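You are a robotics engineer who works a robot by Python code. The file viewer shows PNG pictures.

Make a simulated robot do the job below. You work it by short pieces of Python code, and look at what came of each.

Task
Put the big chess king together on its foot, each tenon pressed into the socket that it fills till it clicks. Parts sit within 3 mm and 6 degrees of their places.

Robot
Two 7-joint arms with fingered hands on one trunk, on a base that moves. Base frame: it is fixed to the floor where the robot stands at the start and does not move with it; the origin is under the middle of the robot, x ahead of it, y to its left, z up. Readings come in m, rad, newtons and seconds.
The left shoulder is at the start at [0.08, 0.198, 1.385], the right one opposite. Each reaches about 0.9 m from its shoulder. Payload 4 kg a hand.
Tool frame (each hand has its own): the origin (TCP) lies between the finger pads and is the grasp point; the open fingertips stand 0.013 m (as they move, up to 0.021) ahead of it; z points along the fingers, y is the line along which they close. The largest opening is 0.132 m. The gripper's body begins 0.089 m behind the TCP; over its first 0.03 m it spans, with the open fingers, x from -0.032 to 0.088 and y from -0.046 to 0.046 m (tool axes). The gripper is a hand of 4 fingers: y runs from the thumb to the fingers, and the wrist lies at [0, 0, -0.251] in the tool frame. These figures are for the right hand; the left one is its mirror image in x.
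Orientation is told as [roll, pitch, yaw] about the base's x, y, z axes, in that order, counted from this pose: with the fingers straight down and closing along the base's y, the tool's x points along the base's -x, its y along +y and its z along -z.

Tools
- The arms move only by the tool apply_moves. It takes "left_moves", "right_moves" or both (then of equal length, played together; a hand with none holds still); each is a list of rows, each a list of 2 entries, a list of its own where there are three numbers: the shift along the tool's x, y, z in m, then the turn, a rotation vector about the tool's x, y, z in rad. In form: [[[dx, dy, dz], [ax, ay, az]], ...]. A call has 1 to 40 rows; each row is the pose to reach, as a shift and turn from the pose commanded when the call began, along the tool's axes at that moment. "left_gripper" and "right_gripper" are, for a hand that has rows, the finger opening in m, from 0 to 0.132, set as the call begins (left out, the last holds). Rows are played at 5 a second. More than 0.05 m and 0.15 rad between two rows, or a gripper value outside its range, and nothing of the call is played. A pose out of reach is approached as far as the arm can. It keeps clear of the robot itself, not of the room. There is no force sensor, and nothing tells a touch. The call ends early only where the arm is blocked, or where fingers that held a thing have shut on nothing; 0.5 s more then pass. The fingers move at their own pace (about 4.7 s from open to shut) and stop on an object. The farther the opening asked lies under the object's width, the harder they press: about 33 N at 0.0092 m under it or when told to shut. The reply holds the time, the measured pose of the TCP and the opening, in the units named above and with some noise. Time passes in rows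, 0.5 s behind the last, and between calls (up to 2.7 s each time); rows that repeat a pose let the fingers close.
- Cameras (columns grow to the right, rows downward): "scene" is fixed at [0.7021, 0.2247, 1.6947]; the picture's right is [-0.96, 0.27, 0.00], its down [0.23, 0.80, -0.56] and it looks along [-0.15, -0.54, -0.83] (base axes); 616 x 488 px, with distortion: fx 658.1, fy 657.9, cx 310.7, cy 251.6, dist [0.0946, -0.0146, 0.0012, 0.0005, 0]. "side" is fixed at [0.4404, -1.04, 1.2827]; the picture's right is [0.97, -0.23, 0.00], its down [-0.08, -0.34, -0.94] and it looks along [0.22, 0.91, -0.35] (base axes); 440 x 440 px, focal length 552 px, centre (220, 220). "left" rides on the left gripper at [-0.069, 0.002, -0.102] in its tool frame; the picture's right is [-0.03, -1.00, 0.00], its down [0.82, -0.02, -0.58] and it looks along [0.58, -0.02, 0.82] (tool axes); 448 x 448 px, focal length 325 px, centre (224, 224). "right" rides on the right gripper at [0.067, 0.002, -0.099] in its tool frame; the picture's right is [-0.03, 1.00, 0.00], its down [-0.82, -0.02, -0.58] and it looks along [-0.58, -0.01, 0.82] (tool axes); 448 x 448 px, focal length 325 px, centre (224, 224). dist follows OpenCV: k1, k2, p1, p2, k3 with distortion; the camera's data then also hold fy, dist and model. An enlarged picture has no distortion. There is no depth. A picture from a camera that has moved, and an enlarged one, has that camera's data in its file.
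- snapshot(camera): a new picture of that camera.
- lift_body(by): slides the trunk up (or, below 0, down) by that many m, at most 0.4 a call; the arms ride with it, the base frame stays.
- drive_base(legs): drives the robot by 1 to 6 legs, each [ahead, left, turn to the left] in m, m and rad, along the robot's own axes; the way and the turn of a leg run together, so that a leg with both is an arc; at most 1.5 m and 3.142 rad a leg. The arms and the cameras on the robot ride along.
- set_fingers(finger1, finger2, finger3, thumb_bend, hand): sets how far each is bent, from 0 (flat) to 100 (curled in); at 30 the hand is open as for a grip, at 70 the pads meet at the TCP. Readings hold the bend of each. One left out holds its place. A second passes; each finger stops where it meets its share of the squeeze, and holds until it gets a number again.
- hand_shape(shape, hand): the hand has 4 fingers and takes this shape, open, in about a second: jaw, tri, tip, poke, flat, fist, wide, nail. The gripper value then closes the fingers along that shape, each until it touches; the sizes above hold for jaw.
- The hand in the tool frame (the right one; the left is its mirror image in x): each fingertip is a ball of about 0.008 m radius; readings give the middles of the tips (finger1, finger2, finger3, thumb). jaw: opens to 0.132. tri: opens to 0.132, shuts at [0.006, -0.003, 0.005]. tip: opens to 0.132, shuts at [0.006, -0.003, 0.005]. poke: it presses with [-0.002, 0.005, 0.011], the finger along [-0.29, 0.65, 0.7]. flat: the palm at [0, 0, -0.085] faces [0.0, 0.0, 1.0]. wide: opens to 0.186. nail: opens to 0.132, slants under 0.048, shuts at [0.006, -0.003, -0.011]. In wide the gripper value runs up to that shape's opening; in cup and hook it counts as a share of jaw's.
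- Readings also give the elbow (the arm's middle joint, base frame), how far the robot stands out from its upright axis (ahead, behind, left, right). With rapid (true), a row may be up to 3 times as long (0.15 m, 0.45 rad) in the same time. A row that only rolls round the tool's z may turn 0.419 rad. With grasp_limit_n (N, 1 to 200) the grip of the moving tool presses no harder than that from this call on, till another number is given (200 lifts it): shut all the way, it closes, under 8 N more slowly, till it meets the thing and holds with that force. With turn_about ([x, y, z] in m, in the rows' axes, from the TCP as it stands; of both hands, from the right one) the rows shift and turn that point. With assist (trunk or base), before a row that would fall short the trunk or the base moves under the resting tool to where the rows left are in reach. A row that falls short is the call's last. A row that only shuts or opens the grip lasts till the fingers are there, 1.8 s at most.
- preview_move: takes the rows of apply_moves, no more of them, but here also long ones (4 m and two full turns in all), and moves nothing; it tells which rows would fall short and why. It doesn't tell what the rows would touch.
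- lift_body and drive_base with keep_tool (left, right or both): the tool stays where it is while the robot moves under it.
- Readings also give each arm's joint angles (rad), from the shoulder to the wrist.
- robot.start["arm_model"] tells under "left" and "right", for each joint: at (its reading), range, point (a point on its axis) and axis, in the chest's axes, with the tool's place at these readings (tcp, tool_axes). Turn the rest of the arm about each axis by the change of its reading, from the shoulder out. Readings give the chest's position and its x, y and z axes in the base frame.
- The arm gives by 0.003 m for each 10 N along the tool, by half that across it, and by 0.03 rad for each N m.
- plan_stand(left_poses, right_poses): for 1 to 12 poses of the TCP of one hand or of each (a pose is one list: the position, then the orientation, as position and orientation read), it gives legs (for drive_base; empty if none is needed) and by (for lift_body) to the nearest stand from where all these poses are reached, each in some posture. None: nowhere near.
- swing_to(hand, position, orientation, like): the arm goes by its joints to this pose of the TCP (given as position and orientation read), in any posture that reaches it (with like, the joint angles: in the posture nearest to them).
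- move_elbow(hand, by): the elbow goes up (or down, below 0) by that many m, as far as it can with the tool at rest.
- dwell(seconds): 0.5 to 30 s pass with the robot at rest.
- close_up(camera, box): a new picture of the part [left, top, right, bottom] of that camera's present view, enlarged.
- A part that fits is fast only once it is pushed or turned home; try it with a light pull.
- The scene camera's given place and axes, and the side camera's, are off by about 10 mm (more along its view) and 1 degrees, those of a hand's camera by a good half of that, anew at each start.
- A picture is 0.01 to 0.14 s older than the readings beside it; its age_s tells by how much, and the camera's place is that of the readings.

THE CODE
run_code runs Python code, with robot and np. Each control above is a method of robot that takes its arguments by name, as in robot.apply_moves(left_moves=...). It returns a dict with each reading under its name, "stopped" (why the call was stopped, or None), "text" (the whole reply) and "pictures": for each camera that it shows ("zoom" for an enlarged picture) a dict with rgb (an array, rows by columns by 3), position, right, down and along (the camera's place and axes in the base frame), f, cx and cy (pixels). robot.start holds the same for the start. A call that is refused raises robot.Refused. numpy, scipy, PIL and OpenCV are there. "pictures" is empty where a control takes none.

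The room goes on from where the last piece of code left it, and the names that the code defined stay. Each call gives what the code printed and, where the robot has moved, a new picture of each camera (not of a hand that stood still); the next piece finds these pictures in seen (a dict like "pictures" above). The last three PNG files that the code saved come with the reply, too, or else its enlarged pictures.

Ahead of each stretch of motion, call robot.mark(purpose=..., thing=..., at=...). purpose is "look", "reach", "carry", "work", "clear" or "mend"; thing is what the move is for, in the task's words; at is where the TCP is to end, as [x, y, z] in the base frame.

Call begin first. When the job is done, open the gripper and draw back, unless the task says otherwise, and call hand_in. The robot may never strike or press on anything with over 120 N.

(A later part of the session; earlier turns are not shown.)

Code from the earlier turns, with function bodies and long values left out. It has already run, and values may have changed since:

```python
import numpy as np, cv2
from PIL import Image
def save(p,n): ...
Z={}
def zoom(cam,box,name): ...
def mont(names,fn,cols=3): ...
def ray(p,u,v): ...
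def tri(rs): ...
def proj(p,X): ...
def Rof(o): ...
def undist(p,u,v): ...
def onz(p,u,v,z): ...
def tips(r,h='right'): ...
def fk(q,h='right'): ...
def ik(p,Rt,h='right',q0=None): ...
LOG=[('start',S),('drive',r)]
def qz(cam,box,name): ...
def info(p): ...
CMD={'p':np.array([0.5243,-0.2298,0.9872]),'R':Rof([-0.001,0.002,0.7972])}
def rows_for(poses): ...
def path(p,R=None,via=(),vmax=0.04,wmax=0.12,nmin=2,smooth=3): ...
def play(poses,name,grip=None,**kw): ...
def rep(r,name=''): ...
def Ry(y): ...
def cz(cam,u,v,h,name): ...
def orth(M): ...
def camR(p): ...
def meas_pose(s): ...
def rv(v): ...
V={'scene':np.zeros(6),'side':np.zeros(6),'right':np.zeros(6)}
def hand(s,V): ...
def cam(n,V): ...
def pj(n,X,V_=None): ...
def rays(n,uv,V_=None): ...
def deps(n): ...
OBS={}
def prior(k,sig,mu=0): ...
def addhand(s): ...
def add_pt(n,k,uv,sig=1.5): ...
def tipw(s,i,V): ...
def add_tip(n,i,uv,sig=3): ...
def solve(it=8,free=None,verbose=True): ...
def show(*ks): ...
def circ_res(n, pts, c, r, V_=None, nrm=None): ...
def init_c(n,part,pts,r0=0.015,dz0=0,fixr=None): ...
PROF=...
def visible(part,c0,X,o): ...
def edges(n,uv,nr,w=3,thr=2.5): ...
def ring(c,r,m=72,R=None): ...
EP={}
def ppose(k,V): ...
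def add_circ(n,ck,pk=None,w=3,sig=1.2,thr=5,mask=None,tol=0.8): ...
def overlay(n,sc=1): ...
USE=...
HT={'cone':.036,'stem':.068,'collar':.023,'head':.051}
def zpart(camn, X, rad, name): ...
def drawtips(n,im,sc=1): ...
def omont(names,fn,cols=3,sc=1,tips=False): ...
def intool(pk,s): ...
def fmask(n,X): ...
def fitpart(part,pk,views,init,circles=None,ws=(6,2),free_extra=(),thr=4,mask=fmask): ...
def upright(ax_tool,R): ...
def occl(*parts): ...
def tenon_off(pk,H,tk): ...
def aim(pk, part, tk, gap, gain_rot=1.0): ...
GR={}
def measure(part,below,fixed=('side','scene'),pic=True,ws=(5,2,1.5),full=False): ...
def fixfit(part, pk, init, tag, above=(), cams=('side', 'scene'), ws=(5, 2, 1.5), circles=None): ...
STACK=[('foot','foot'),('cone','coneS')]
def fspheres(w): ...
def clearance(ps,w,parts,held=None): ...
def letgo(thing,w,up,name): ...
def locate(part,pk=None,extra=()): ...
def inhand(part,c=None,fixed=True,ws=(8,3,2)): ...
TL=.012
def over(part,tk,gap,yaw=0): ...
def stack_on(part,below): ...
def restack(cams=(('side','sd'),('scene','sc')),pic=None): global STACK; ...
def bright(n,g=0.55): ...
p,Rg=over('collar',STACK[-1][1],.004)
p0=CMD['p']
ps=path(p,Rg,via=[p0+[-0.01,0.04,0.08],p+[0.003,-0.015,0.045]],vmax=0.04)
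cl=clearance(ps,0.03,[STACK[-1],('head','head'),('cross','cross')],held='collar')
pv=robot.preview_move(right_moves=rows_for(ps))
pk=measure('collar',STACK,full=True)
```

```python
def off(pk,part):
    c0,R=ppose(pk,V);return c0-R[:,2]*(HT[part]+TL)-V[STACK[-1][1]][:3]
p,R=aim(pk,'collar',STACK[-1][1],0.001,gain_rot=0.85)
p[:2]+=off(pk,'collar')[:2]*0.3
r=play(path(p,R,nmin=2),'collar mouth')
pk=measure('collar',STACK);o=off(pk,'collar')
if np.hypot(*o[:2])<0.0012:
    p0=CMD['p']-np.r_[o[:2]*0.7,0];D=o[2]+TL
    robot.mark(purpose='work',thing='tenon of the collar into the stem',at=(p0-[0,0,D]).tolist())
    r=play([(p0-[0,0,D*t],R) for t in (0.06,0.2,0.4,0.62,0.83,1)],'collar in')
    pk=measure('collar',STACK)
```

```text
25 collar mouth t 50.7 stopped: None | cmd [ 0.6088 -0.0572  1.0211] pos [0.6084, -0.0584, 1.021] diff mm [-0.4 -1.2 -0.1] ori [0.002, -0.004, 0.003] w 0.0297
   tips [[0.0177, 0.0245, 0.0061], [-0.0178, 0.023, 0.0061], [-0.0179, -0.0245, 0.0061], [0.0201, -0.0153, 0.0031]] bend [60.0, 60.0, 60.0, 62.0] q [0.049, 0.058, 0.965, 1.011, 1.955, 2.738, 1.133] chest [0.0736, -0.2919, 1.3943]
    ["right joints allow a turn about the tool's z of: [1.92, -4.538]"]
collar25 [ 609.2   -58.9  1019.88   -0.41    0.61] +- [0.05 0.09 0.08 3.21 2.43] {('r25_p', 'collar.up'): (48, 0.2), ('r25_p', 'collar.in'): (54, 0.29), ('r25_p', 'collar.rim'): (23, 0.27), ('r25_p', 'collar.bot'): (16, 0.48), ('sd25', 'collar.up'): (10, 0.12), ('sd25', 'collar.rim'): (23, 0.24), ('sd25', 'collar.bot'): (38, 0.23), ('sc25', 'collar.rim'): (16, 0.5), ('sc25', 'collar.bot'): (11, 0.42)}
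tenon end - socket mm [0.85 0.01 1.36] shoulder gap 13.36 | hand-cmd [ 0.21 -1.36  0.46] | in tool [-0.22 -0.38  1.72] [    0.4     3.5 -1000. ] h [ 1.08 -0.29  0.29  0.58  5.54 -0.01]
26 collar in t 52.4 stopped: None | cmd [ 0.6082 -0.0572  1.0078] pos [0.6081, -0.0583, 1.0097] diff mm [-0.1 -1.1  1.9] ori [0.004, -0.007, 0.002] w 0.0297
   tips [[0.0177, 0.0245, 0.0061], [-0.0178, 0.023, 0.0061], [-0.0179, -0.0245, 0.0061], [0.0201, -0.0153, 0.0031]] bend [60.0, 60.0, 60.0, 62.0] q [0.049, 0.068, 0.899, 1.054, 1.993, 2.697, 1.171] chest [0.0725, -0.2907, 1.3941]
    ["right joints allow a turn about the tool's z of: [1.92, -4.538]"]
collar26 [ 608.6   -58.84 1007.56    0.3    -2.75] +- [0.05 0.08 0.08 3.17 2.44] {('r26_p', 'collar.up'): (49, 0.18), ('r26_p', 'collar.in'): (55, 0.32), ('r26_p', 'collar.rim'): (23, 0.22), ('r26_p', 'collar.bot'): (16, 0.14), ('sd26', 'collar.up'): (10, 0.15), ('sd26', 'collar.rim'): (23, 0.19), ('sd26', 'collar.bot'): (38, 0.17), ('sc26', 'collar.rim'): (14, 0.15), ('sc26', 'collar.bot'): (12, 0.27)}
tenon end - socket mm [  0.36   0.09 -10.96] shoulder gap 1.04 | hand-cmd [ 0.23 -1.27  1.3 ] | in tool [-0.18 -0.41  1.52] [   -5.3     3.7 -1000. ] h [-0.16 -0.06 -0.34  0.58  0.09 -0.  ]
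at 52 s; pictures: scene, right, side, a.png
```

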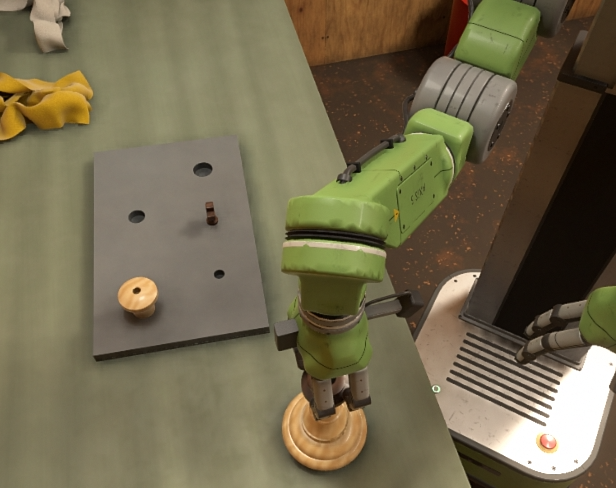

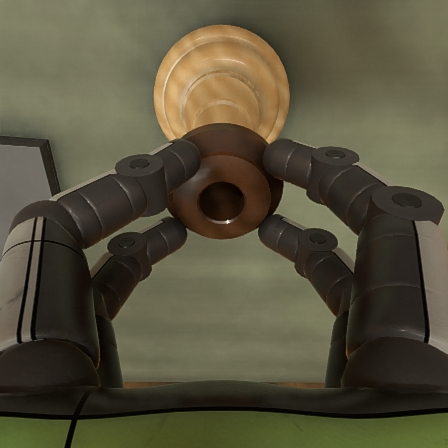

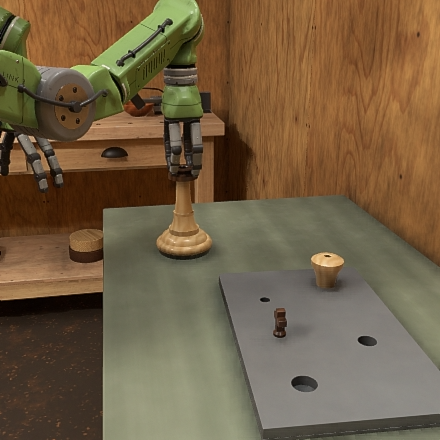

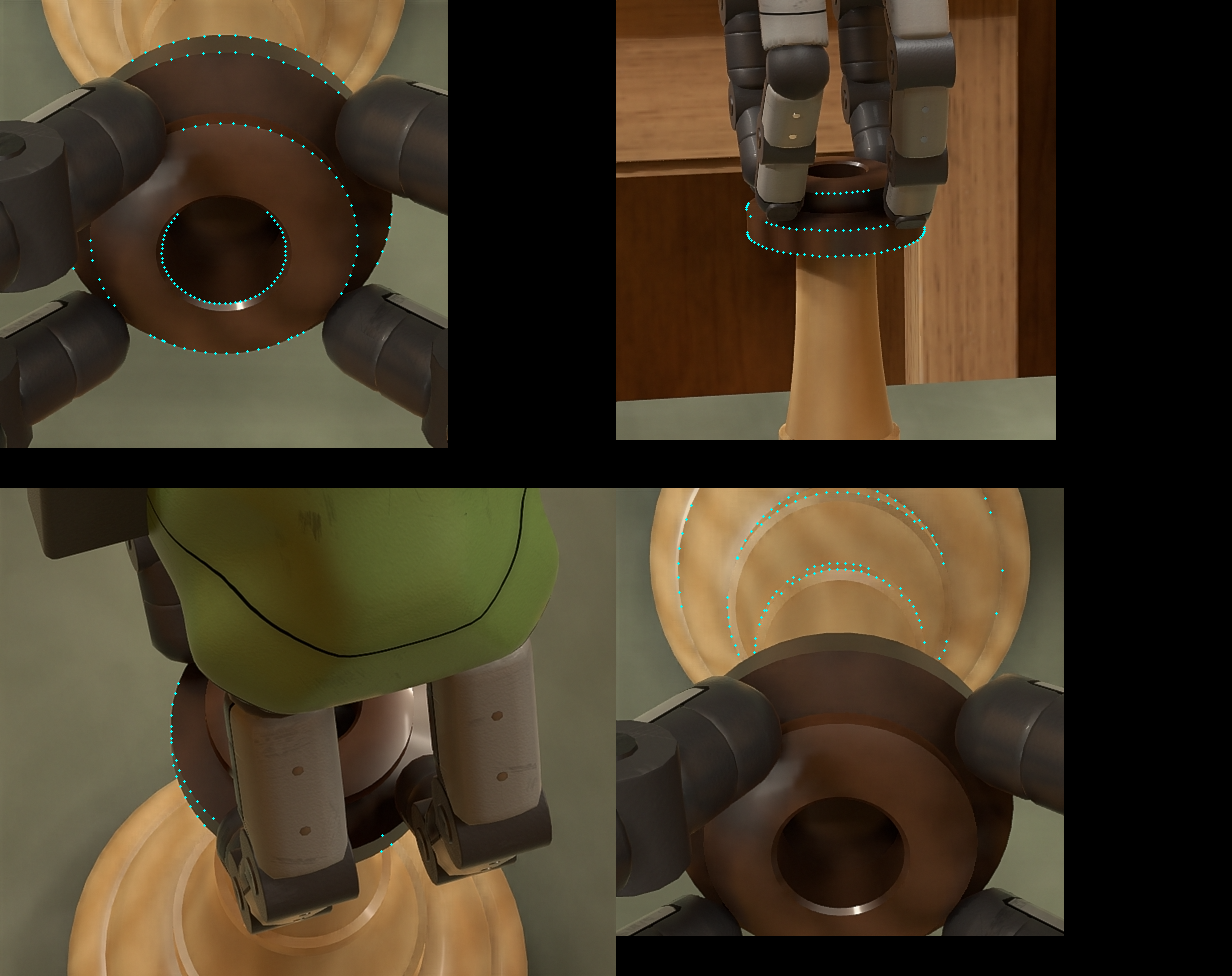

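```python
p0=CMD['p']+[-0.0003,0,0];R=CMD['R']
r=play([(p0-[0,0,z],R) for z in (0.0023,0.0046,0.0066)],'collar press')
pk=measure('collar',STACK)
gap=V[pk][2]-HT['collar']-V[STACK[-1][1]][2]
if gap<0.0003:
    zn=hand(len(LOG)-1,V)[0][2];p0=CMD['p'].copy();dz=zn+0.0025-p0[2]
    robot.mark(purpose='work',thing='light pull on the collar',at=(p0+[0,0,dz]).tolist())
    r=play([(p0+[0,0,dz*t],R) for t in (0.42,0.8,1)],'collar pull')
    pk=measure('collar',STACK)
```

```text
27 collar press t 53.5 stopped: None | cmd [ 0.6079 -0.0572  1.0012] pos [0.6076, -0.0585, 1.0086] diff mm [-0.3 -1.3  7.4] ori [0.009, -0.01, 0.002] w 0.0296
   tips [[0.0174, 0.0242, 0.0049], [-0.0178, 0.023, 0.0061], [-0.0169, -0.0255, 0.0046], [0.0206, -0.0144, 0.0019]] bend [60.0, 60.0, 60.0, 62.0] q [0.049, 0.059, 0.908, 1.04, 2.035, 2.648, 1.211] chest [0.0714, -0.2925, 1.3967]
    ["right joints allow a turn about the tool's z of: [1.92, -4.538]"]
collar27 [ 608.49  -58.81 1006.56   -1.25    0.56] +- [0.05 0.08 0.08 3.28 2.47] {('r27_p', 'collar.up'): (46, 0.17), ('r27_p', 'collar.in'): (55, 0.29), ('r27_p', 'collar.rim'): (22, 0.22), ('r27_p', 'collar.bot'): (16, 0.11), ('sd27', 'collar.up'): (10, 0.23), ('sd27', 'collar.rim'): (23, 0.23), ('sd27', 'collar.bot'): (38, 0.19), ('sc27', 'collar.rim'): (15, 0.22), ('sc27', 'collar.bot'): (11, 0.29)}
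tenon end - socket mm [  0.13   0.06 -11.95] shoulder gap 0.05 | hand-cmd [ 0.33 -1.39  6.8 ] | in tool [-0.27 -0.26  1.41] [ -11.5    8.1 -999.9] h [ 0.54  0.15 -0.01 -1.17 -0.3   0.  ]
28 collar pull t 54.5 stopped: None | cmd [ 0.6079 -0.0572  1.0105] pos [0.607, -0.0581, 1.0098] diff mm [-0.9 -0.9 -0.7] ori [0.001, -0.001, 0.001] w 0.0289
   tips [[0.0175, 0.0227, 0.0062], [-0.0177, 0.0227, 0.006], [-0.0182, -0.0248, 0.0066], [0.0208, -0.0137, 0.0013]] bend [61.0, 61.0, 59.0, 63.0] q [0.047, 0.051, 0.935, 1.023, 2.012, 2.674, 1.192] chest [0.0738, -0.2919, 1.3958]
    ["right joints allow a turn about the tool's z of: [1.92, -4.538]"]
collar28 [ 607.64  -59.66 1007.32    4.35  -13.07] +- [0.05 0.08 0.08 3.44 2.42] {('r28_p', 'collar.up'): (42, 0.29), ('r28_p', 'collar.in'): (49, 0.25), ('r28_p', 'collar.rim'): (23, 0.31), ('r28_p', 'collar.bot'): (15, 0.42), ('sd28', 'collar.up'): (13, 0.2), ('sd28', 'collar.rim'): (26, 0.35), ('sd28', 'collar.bot'): (35, 0.29), ('sc28', 'collar.rim'): (16, 0.43), ('sc28', 'collar.bot'): (12, 0.4)}
tenon end - socket mm [ -0.24  -0.58 -11.19] shoulder gap 0.81 | hand-cmd [-0.35 -1.16 -0.77] | in tool [-0.13 -1.32  2.38] [  22.4   -7.4 -999.7] h [ 0.02 -0.18  0.13 -3.05 10.89  0.02]
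at 55 s; pictures: scene, side, a.png
```

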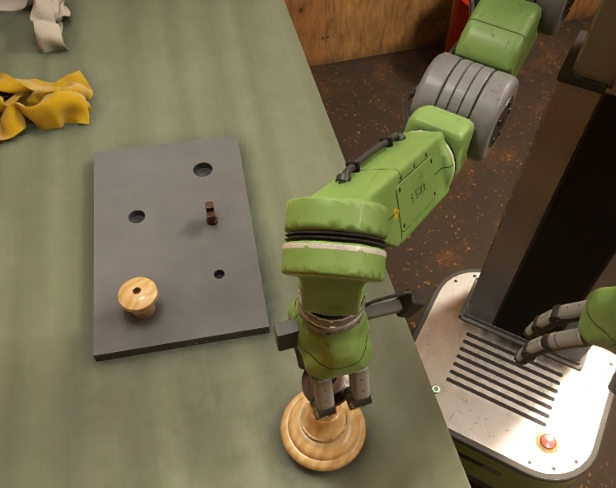

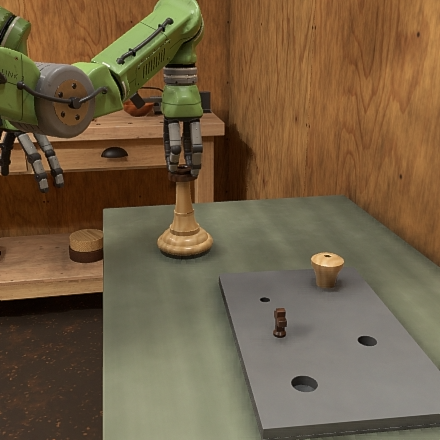

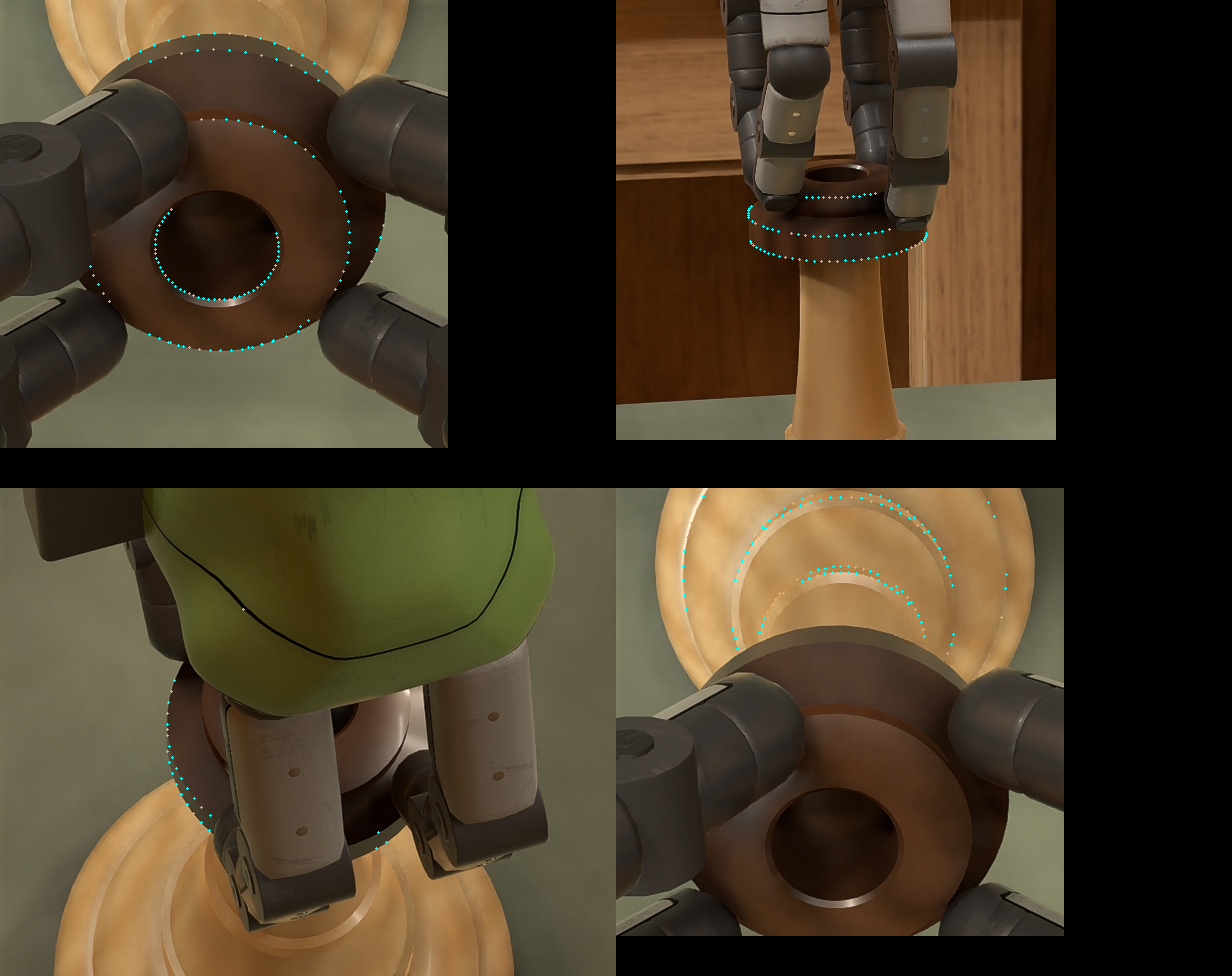

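```python
def drop(*names):
    for k in list(OBS):
        if not isinstance(k,str) and k[0] in names: del OBS[k];EP.pop(k,None)
drop('r28_b','r25_b')
def stackfit(top=None,pic='a.png'):
    # the stack as one rigid, possibly tilted body; from the fixed cameras
    s=len(LOG)-1;ks=[(part,'%sT%d'%(part,s)) for part,_ in STACK];names=[]
    for i,((part,k),(_,k0)) in enumerate(zip(ks,STACK)):
        V[k]=np.r_[V[k0][:3],0,0];prior(k,[.01,.01,.01,.1,.1],V[k].copy())
        if i: OBS['st_'+k]=([k,ks[i-1][1]],lambda V,k=k,b=ks[i-1][1],part=part:np.r_[(V[k][:3]-V[b][:3]-ppose(b,V)[1][:,2]*HT[part])/3e-4,(V[k][3:]-V[b][3:])/.002])
        for cm,t in(('side','sd'),('scene','sc')):
            n='%s%d_T%s'%(t,s,part);zpart(cm,V[k][:3]+[0,0,PROF[part][0][0]/2],.06,n);names.append((n,i))
    for w in (10,6,3,1.5):
        for n,i in names:
            part,k=ks[i]
            for ck in ([c for c in USE[part] if c not in('in','top')] if part!='foot' else ['step']):
                add_circ(n,part+'.'+ck,k,w=w,thr=3,mask=occl(*ks[i+1:],*([top] if top else [])))
        solve(free=[k for _,k in ks],verbose=False)
    show(*[k for _,k in ks]);nn=[n for n,_ in names]
    print({k:(len(EP[k]),round(float(np.sqrt(np.mean(OBS[k][1](V)**2))*1.2),2)) for k in EP if k[0] in nn})
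    if top:
        c0,R=ppose(ks[-1][1],V);print('top part from its seat, mm',(R.T@(V[top[1]][:3]-c0)-[0,0,HT[top[0]]])*1e3)
    if pic: omont(nn[0::2]+nn[1::2],pic,cols=len(ks))
    drop(*nn);return ks
solve(free=['h28','collar28'],verbose=False);show('collar28','h28')
ks=stackfit(('collar','collar28'))
```

```text
collar28 [ 607.62  -59.73 1007.48    9.76  -20.17] +- [0.05 0.09 0.08 3.69 2.53]
h28 [-0.01 -0.26  0.22  0.09  0.04  0.  ] +- [0.08 0.1  0.15 1.47 1.43 1.5 ]
footT28 [609.88 -58.41 880.37   9.11 -15.36] +- [0.07 0.07 0.15 3.77 2.75]
coneT28 [609.3  -58.78 916.35   9.1  -15.15] +- [0.07 0.08 0.07 3.55 2.41]
stemT28 [608.19 -59.41 984.41   8.76 -14.61] +- [0.19 0.25 0.08 4.09 2.9 ]
{('sd28_Tfoot', 'foot.step'): (23, 0.18), ('sc28_Tfoot', 'foot.step'): (39, 0.19), ('sd28_Tcone', 'cone.rim'): (46, 0.15), ('sd28_Tcone', 'cone.bot'): (36, 0.33), ('sc28_Tcone', 'cone.rim'): (32, 0.16), ('sc28_Tcone', 'cone.bot'): (29, 0.26), ('sd28_Tstem', 'stem.rim'): (38, 0.29), ('sd28_Tstem', 'stem.bot'): (29, 0.24), ('sc28_Tstem', 'stem.rim'): (15, 0.2), ('sc28_Tstem', 'stem.bot'): (18, 0.26)}
top part from its seat, mm [-0.22998245 -0.12091209  0.0784195 ]
at 55 s; pictures: a.png
```

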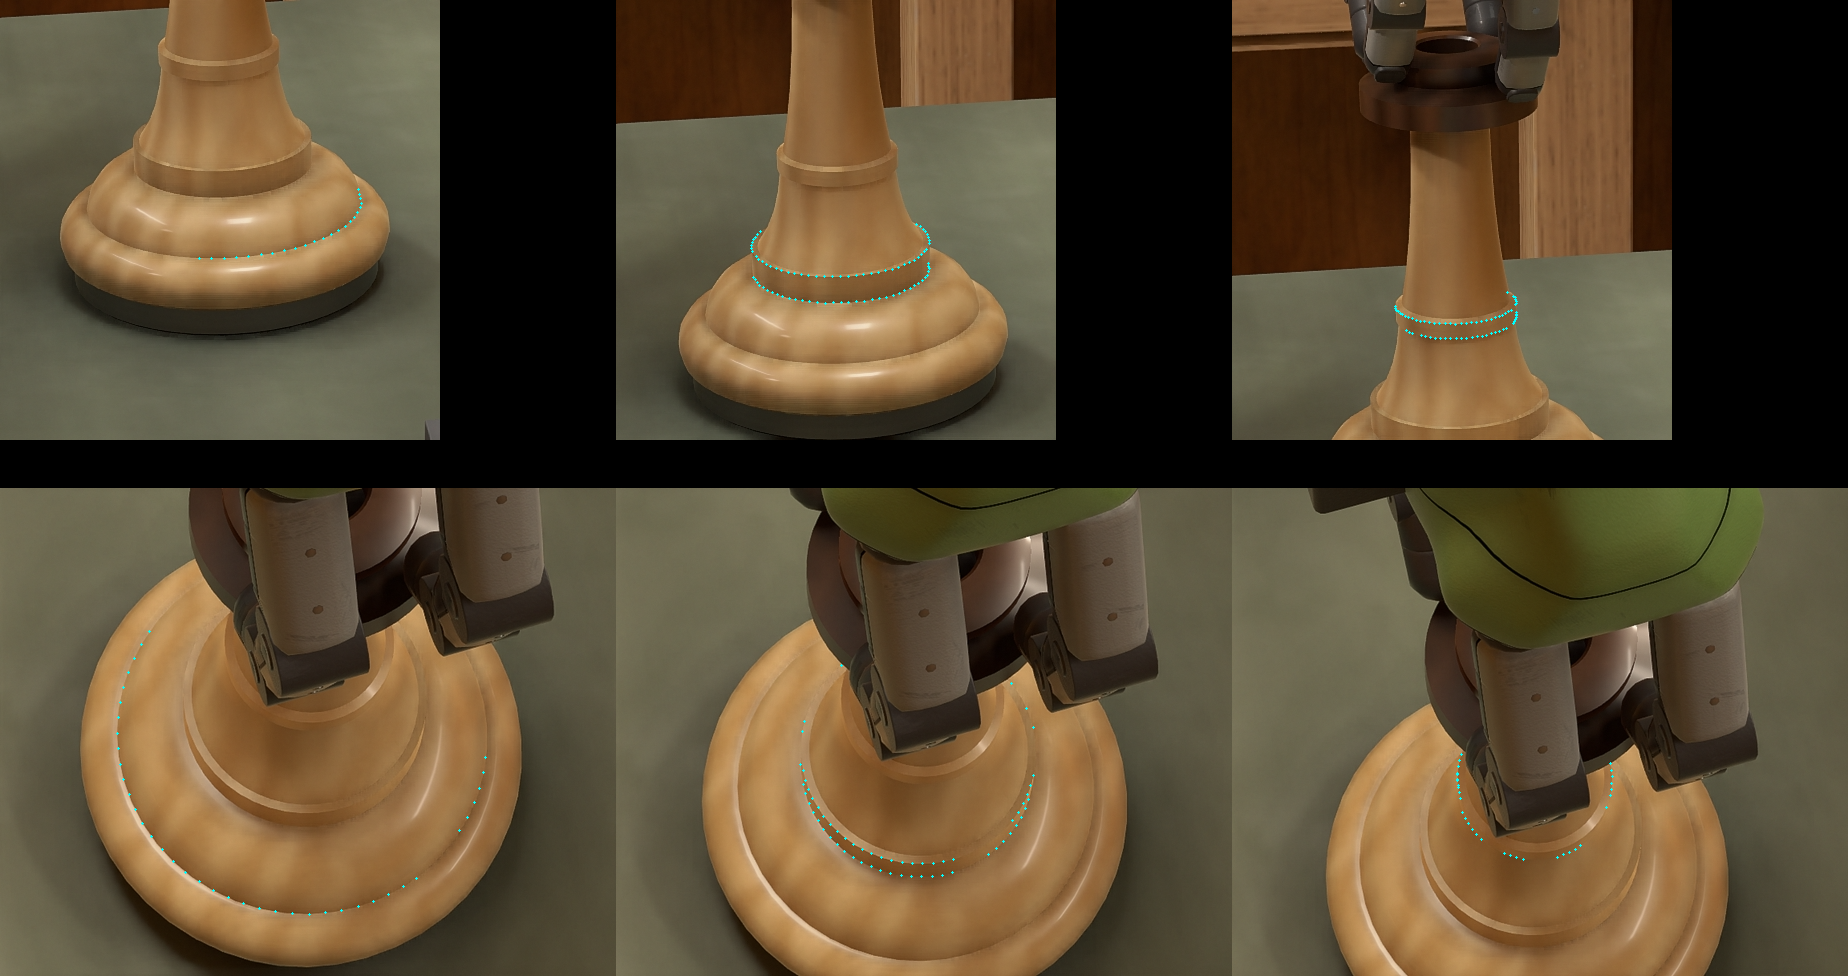

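```python
p0=CMD['p']+[0.001,0.0006,-0.0018];R=CMD['R']
play([(p0,R)],'set down')
letgo('collar of the chess king',0.066,0.03,'clear collar')
V['collarS']=V[STACK[-1][1]]+[0.002,0.0005,.023]
c=V['head'];p0=CMD['p'];tg=np.array([c[0]-0.0012,c[1]+0.001,0.9078])
ps=path(tg,Ry(0),via=[p0+[0.01,-0.01,.03],[tg[0]-.025,tg[1]+.03,1.03],[tg[0],tg[1],0.96]],vmax=0.04)
cl=clearance(ps,0.066,[('collar','collarS'),('head','head')])
assert min(min(v) for v in cl.values())>=6
robot.mark(purpose='reach',thing='head of the chess king',at=tg.tolist())
r=play(ps,'at head')
d=locate('head')
new=[]
for part,k in STACK+[('collar','collarS')]:
    V['g_'+part]=np.r_[0.6103,-0.0582,V[k][2]];new.append((part,'g_'+part))
STACK=new;restack(pic='b.png')
```

```text
29 set down t 55.3 stopped: None | cmd [ 0.6089 -0.0566  1.0087] pos [0.6094, -0.0588, 1.0088] diff mm [ 0.5 -2.2  0.1] ori [0.001, -0.001, 0.003] w 0.0289
   tips [[0.0175, 0.0227, 0.0062], [-0.0177, 0.0227, 0.006], [-0.0182, -0.0248, 0.0066], [0.0208, -0.0137, 0.0013]] bend [61.0, 61.0, 59.0, 63.0] q [0.047, 0.061, 0.925, 1.018, 2.018, 2.669, 1.196] chest [0.0735, -0.292, 1.396]
    ["right joints allow a turn about the tool's z of: [1.92, -4.538]"]
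30 clear collar t 57.2 stopped: None | cmd [ 0.6089 -0.0566  1.0387] pos [0.6077, -0.0574, 1.0396] diff mm [-1.2 -0.8  0.9] ori [0.005, -0.008, 0.004] w 0.0667
   tips [[0.0176, 0.0415, 0.0048], [-0.0183, 0.0417, 0.0048], [-0.0181, -0.0414, 0.0054], [0.0184, -0.0422, 0.0051]] bend [50.0, 50.0, 50.0, 50.0] q [0.045, 0.035, 1.065, 0.944, 1.932, 2.765, 1.112] chest [0.0733, -0.2911, 1.3965]
    ["right joints allow a turn about the tool's z of: [1.92, -4.538]"]
collar [29, 34, 39, 40, 39, 44, 62, 87, 115, 146, 174, 192, 201, 205, 207, 208]
head [258, 258, 251, 232, 209, 183, 156, 132, 111, 93, 72, 48, 28, 14, 9, 9]
31 at head t 61.4 stopped: None | cmd [ 0.8024 -0.2925  0.9078] pos [0.8036, -0.293, 0.9082] diff mm [ 1.2 -0.5  0.4] ori [0.002, 0.002, 0.003] w 0.0667
   tips [[0.0176, 0.0415, 0.0048], [-0.0183, 0.0417, 0.0048], [-0.0181, -0.0414, 0.0054], [0.0184, -0.0422, 0.0051]] bend [50.0, 50.0, 50.0, 50.0] q [0.649, 0.48, 0.422, 0.74, 2.475, 2.014, 1.047] chest [0.0741, -0.2928, 1.4]
    ["right joints allow a turn about the tool's z of: [1.92, -4.189]"]
h [-0.35  0.32  0.3  -0.15  0.56  0.  ] hand-cmd [ 0.58 -0.85  0.64] part-hand [ 0.62 -0.15  1.85] {('r31_p', 'head.rim'): (70, 0.18), ('r31_p', 'head.in'): (71, 0.38), ('r31_p', 'head.bot'): (16, 0.12)}
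chi2 573.4 n 10602 par 443
footE31 [611.17 -57.51 879.42] +- [0.28 0.27 0.32]
coneE31 [611.14 -57.51 915.43] +- [0.28 0.26 0.31]
stemE31 [611.12 -57.54 983.5 ] +- [0.28 0.27 0.3 ]
collarE31 [ 611.12  -57.55 1006.55] +- [0.28 0.27 0.3 ]
{('sd31_foot', 'foot.step'): (31, 0.09), ('sd31_cone', 'cone.rim'): (46, 0.1), ('sd31_cone', 'cone.bot'): (35, 0.21), ('sd31_stem', 'stem.rim'): (46, 0.14), ('sd31_stem', 'stem.bot'): (31, 0.25), ('sd31_collar', 'collar.up'): (48, 0.3), ('sd31_collar', 'collar.rim'): (51, 0.19), ('sd31_collar', 'collar.bot'): (37, 0.14), ('sc31_foot', 'foot.step'): (37, 0.37), ('sc31_cone', 'cone.rim'): (44, 0.14), ('sc31_cone', 'cone.bot'): (30, 0.3), ('sc31_stem', 'stem.rim'): (36, 0.21), ('sc31_stem', 'stem.bot'): (18, 0.29), ('sc31_collar', 'collar.up'): (59, 0.2), ('sc31_collar', 'collar.in'): (40, 0.14), ('sc31_collar', 'collar.rim'): (70, 0.11), ('sc31_collar', 'collar.bot'): (36, 0.24)}
at 61 s; pictures: scene, right, side, a.png
```

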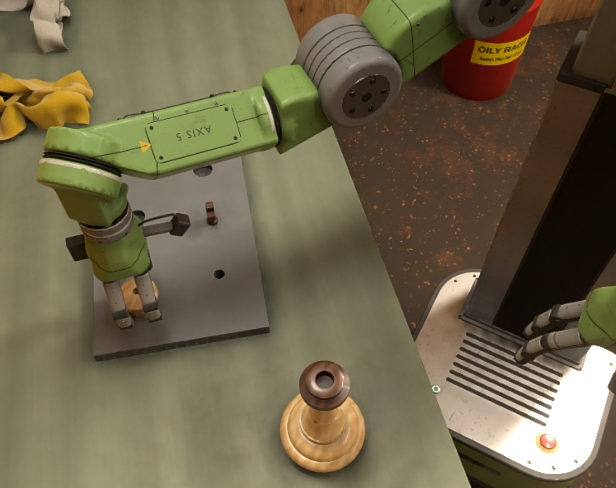

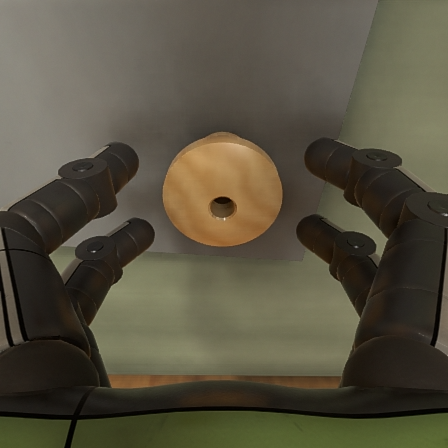

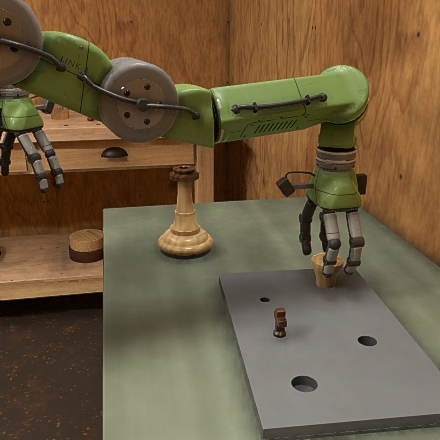

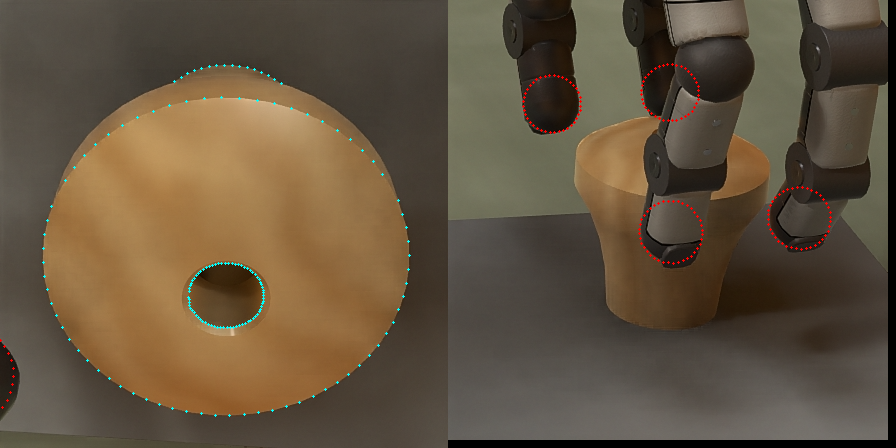

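```python
p=CMD['p']+[0.0002,0,-0.0024]
r=play([(p,CMD['R'])]*6,'grip head',grip=0.033)
GR['c'],GR['a']=np.array([-0.0004,0,-0.0045]),np.array([0,0,-1.])
pk=inhand('head',ws=(12,5,2))
if 0.035<r['right_grip_width']<0.044 and np.hypot(*GR['a'][:2])<0.05:
    robot.mark(purpose='carry',thing='head of the chess king',at=[0.611,-0.0575,1.053])
    r=play(path(CMD['p']+[0,0,0.04],vmax=0.014),'lift head')
    pk=inhand('head',ws=(10,4,2))
```

```text
32 grip head t 63.1 stopped: None | cmd [ 0.8026 -0.2925  0.9054] pos [0.8029, -0.2933, 0.9068] diff mm [ 0.3 -0.8  1.4] ori [0.002, 0.003, 0.003] w 0.035
   tips [[0.018, 0.025, 0.005], [-0.0183, 0.0245, 0.0049], [-0.0183, -0.025, 0.005], [0.0193, -0.0241, 0.0044]] bend [60.0, 60.0, 60.0, 60.0] q [0.651, 0.483, 0.419, 0.737, 2.477, 2.009, 1.049] chest [0.0742, -0.2928, 1.4]
    ["right joints allow a turn about the tool's z of: [1.92, -4.189]"]
head32 [ 803.13 -292.86  910.78    5.     -4.12] +- [0.07 0.03 0.11 2.65 1.26] {('r32_p', 'head.rim'): (43, 0.18), ('r32_p', 'head.in'): (63, 0.3), ('r32_p', 'head.bot'): (15, 0.09)}
in tool [-0.14  0.31 -4.02] [    6.9    -3.  -1000. ]
at 63 s; pictures: scene, right, side, a.png
```

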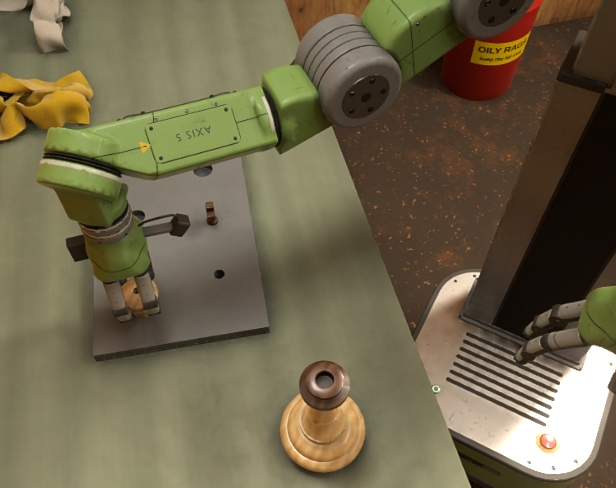

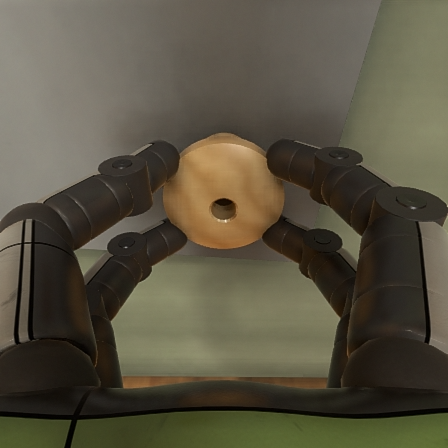

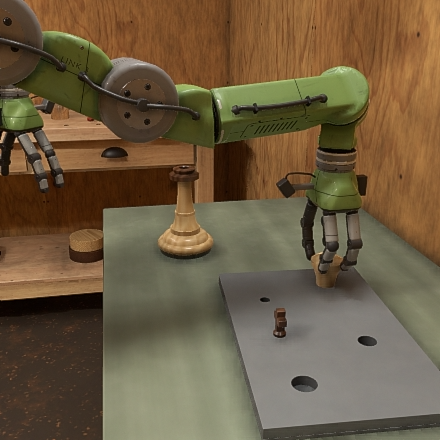

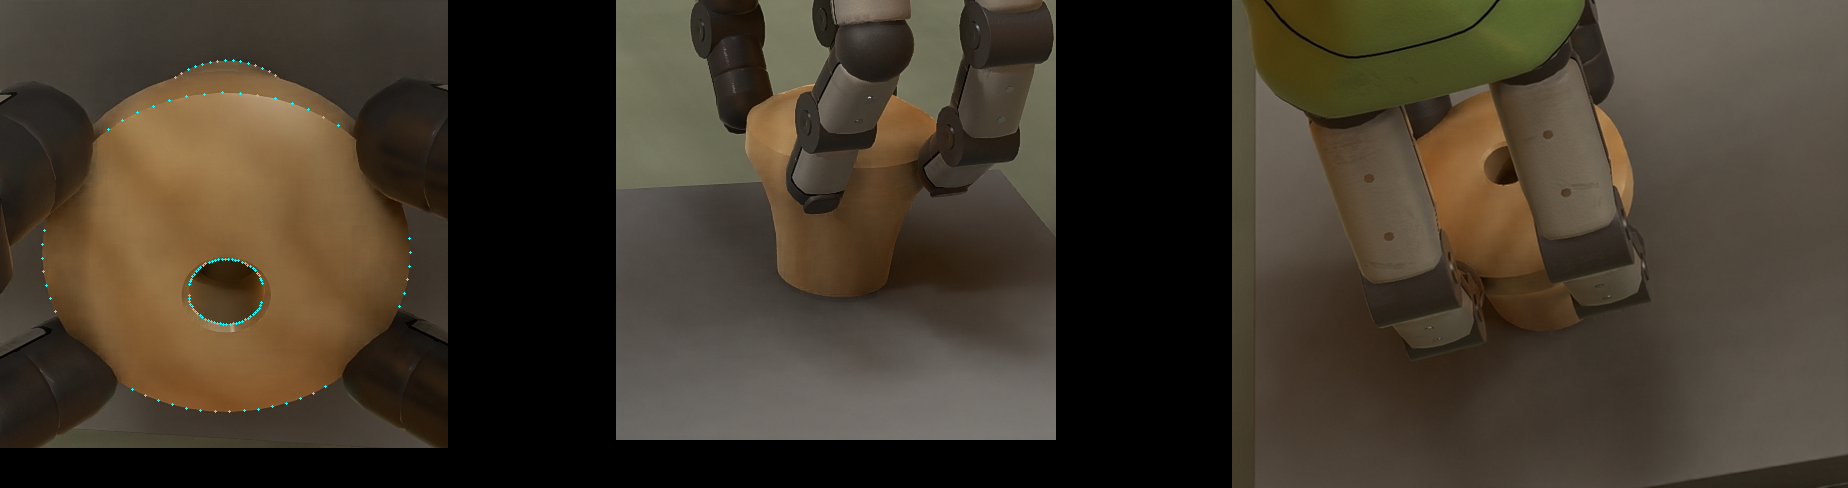

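```python
robot.mark(purpose='carry',thing='head of the chess king',at=[0.611,-0.0575,1.053])
r=play([(CMD['p'].copy(),CMD['R'])]+path(CMD['p']+[0,0,0.04],vmax=0.014),'lift head',grip=0.0298)
pk=inhand('head',ws=(10,4,2));omont(['r33_p','sd33','sc33'],'b.png')
assert np.hypot(*GR['a'][:2])<0.05
BIAS=np.array([0.0,-0.0012,0.0003])
p,Rg=over('head',STACK[-1][1],.004);p0=CMD['p']
ps=path(p,Rg,via=[p0+[-0.04,0.04,0.11],p+[0.015,-0.018,0.045]],vmax=0.04)
cl=clearance(ps,0.035,[STACK[-1]],held='head')
pv=robot.preview_move(right_moves=rows_for(ps));print(pv['text'])
assert min(min(v) for v in cl.values())>=2 and pv['text'].startswith('every row')
r=play(ps,'head over')
pk=measure('head',STACK,full=True)
```

```text
33 lift head t 64.6 stopped: None | cmd [ 0.8026 -0.2925  0.9454] pos [0.803, -0.2931, 0.9447] diff mm [ 0.4 -0.6 -0.7] ori [0.002, 0.002, 0.003] w 0.0355
   tips [[0.018, 0.025, 0.005], [-0.0183, 0.0241, 0.0049], [-0.0181, -0.0232, 0.0053], [0.0192, -0.0239, 0.0044]] bend [60.0, 60.0, 61.0, 59.0] q [0.651, 0.445, 0.527, 0.766, 2.393, 2.155, 0.965] chest [0.0742, -0.2927, 1.4]
    ["right joints allow a turn about the tool's z of: [2.094, -4.014]"]
head33 [ 803.11 -293.52  949.34    3.31    0.08] +- [0.07 0.03 0.11 2.46 1.25] {('r33_p', 'head.rim'): (41, 0.22), ('r33_p', 'head.in'): (72, 0.31), ('r33_p', 'head.bot'): (16, 0.17)}
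in tool [-0.13  0.24 -4.42] [    0.7    -1.9 -1000. ]
collar [210, 206, 198, 190, 181, 164, 143, 122, 101, 73, 50, 38, 31, 17, 7, 4]
every row is in reach
right fingertips at the last pose, as now bent (base frame): [[0.593, -0.034, 1.064], [0.629, -0.034, 1.064], [0.629, -0.082, 1.064], [0.592, -0.083, 1.065]]
34 head over t 69.0 stopped: None | cmd [ 0.611  -0.0566  1.0688] pos [0.6115, -0.0591, 1.0693] diff mm [ 0.5 -2.5  0.5] ori [0.002, 0.002, 0.003] w 0.0351
   tips [[0.018, 0.025, 0.005], [-0.0183, 0.0241, 0.0049], [-0.0181, -0.0232, 0.0053], [0.0192, -0.0239, 0.0044]] bend [60.0, 60.0, 61.0, 59.0] q [0.058, 0.04, 1.201, 0.817, 1.868, 2.841, 1.033] chest [0.0735, -0.292, 1.3998]
    ["right joints allow a turn about the tool's z of: [1.92, -4.363]"]
head34 [ 611.82  -59.11 1074.72    3.65    3.04] +- [0.05 0.06 0.06 2.27 1.27] {('r34_p', 'head.rim'): (44, 0.3), ('r34_p', 'head.in'): (72, 0.32), ('r34_p', 'head.bot'): (16, 0.14), ('sd34', 'head.rim'): (10, 0.43), ('sd34', 'head.bot'): (38, 0.34), ('sc34', 'head.rim'): (13, 0.29)}
chi2 647.5 n 11236 par 476
tenon end - socket mm [ 0.52 -1.33  5.17] shoulder gap 17.17 | hand-cmd [ 0.68 -2.83  1.32] | in tool [-0.12  0.33 -4.57] [    1.2    -1.8 -1000. ] h [-0.08 -0.14  0.08 -0.04  2.08 -0.03]
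at 69 s; pictures: scene, right, side, b.png, a.png
```

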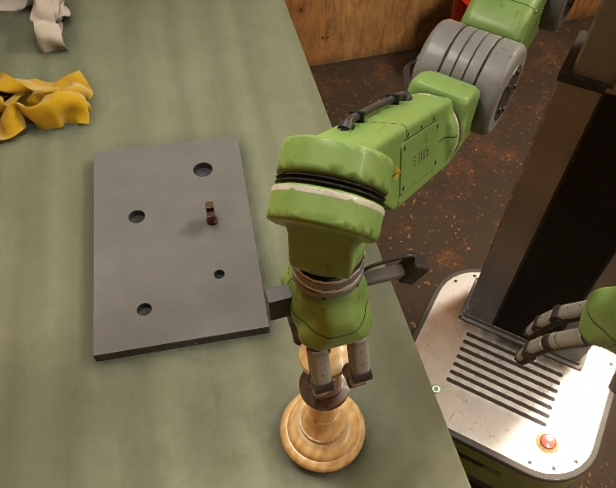

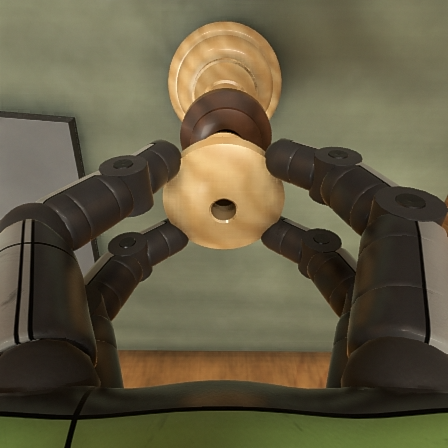

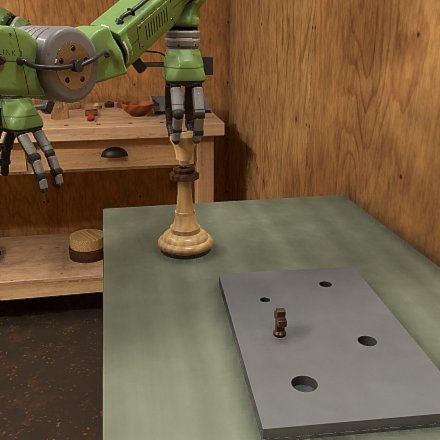

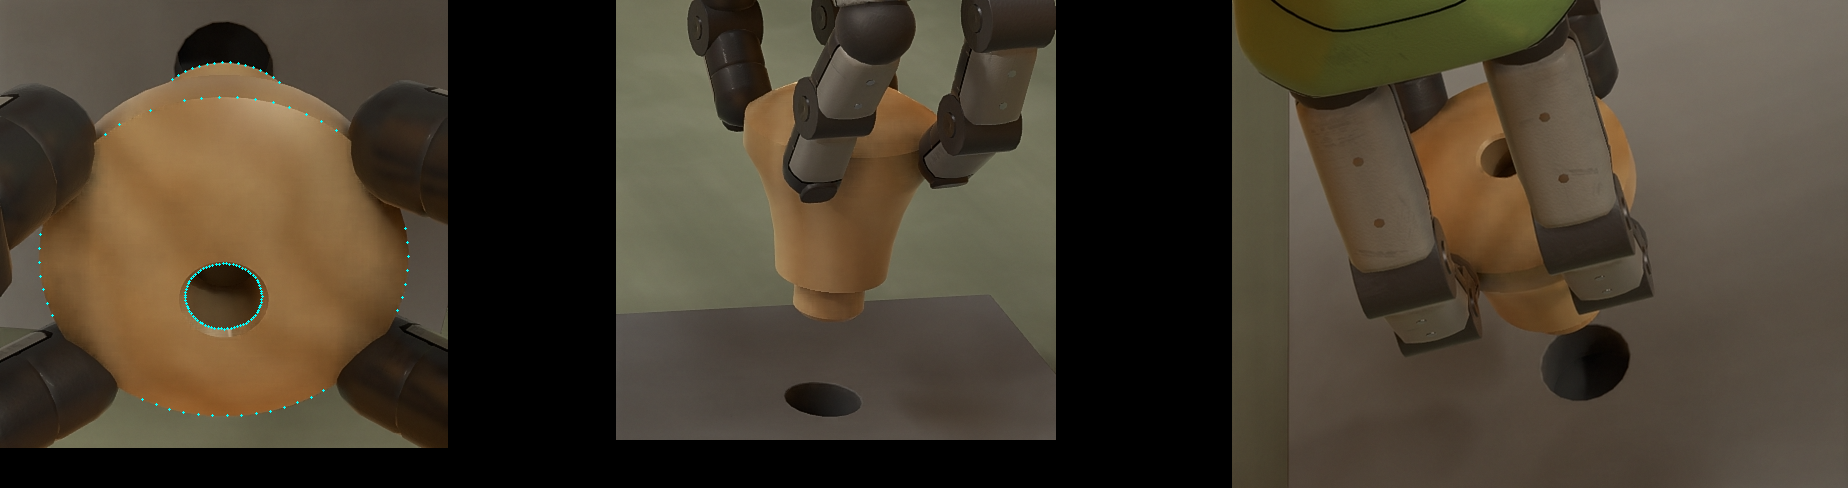

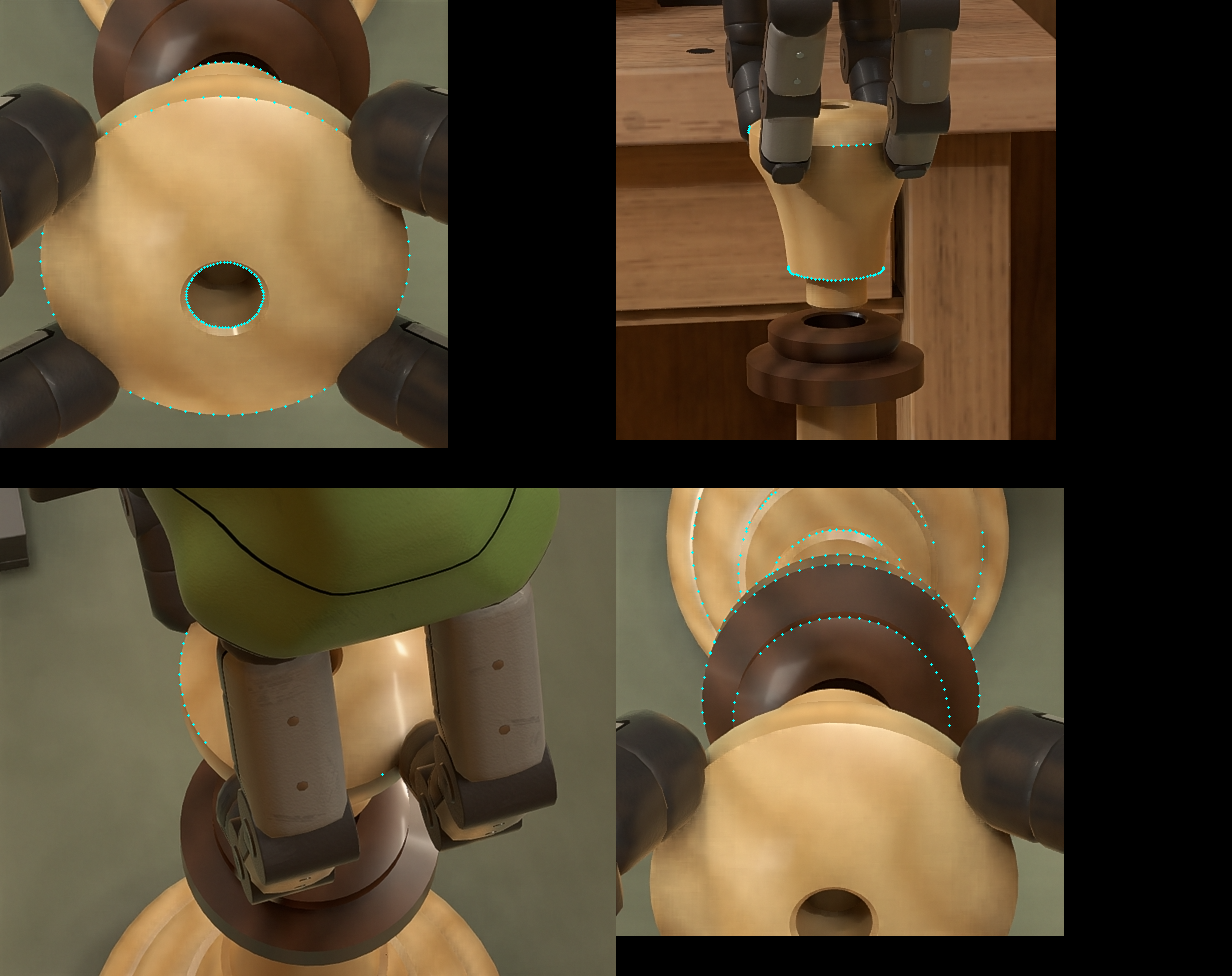

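```python
p,R=aim(pk,'head',STACK[-1][1],0.0015,gain_rot=0.6)
p[:2]+=off(pk,'head')[:2]*0.35
r=play(path(p,R,nmin=2),'head mouth')
pk=measure('head',STACK);o=off(pk,'head')
if np.hypot(*o[:2])<0.0012:
    p0=CMD['p']-np.r_[o[:2]*0.7,0];D=o[2]+TL
    robot.mark(purpose='work',thing='tenon of the head into the collar',at=(p0-[0,0,D]).tolist())
    r=play([(p0-[0,0,D*t],R) for t in (0.06,0.2,0.4,0.62,0.83,1)],'head in')
    pk=measure('head',STACK)
```

```text
35 head mouth t 69.9 stopped: None | cmd [ 0.6105 -0.0556  1.0652] pos [0.6108, -0.058, 1.0665] diff mm [ 0.3 -2.4  1.3] ori [0.0, 0.002, 0.003] w 0.0351
   tips [[0.018, 0.025, 0.005], [-0.0183, 0.0241, 0.0049], [-0.0181, -0.0232, 0.0053], [0.0192, -0.0239, 0.0044]] bend [60.0, 60.0, 61.0, 59.0] q [0.051, 0.033, 1.197, 0.813, 1.909, 2.794, 1.08] chest [0.073, -0.291, 1.402]
    ["right joints allow a turn about the tool's z of: [1.92, -4.363]"]
head35 [ 610.45  -57.18 1071.5     1.81    2.59] +- [0.05 0.07 0.06 2.28 1.28] {('r35_p', 'head.rim'): (44, 0.27), ('r35_p', 'head.in'): (72, 0.19), ('r35_p', 'head.bot'): (16, 0.11), ('sd35', 'head.rim'): (10, 0.4), ('sd35', 'head.bot'): (38, 0.33), ('sc35', 'head.rim'): (13, 0.37)}
tenon end - socket mm [-0.81  0.48  1.95] shoulder gap 13.95 | hand-cmd [-0.21 -1.9   1.74] | in tool [-0.09  0.33 -4.6 ] [    1.7    -1.7 -1000. ] h [ 0.04  0.43 -0.07 -0.28  2.84  0.02]
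36 head in t 71.6 stopped: None | cmd [ 0.6111 -0.0559  1.0512] pos [0.6106, -0.0575, 1.054] diff mm [-0.5 -1.6  2.8] ori [0.002, 0.002, 0.003] w 0.0351
   tips [[0.018, 0.025, 0.005], [-0.0177, 0.0253, 0.0049], [-0.0181, -0.0232, 0.0053], [0.018, -0.0237, 0.0044]] bend [60.0, 60.0, 61.0, 59.0] q [0.056, 0.031, 1.154, 0.836, 1.979, 2.717, 1.147] chest [0.0724, -0.2915, 1.4032]
    ["right joints allow a turn about the tool's z of: [1.92, -4.538]"]
head36 [ 611.69  -57.77 1058.65    2.44    3.96] +- [0.05 0.07 0.06 2.21 1.3 ] {('r36_p', 'head.rim'): (43, 0.16), ('r36_p', 'head.in'): (72, 0.18), ('r36_p', 'head.bot'): (17, 0.28), ('sd36', 'head.rim'): (11, 0.56), ('sd36', 'head.bot'): (38, 0.23), ('sc36', 'head.rim'): (13, 0.25)}
tenon end - socket mm [  0.35  -0.07 -10.9 ] shoulder gap 1.1 | hand-cmd [ 0.2  -2.23  2.83] | in tool [-0.36  0.41 -4.61] [   -1.2     1.2 -1000. ] h [ 0.17 -0.63 -0.09  1.81  0.81  0.01]
at 72 s; pictures: scene, right, side, a.png
```

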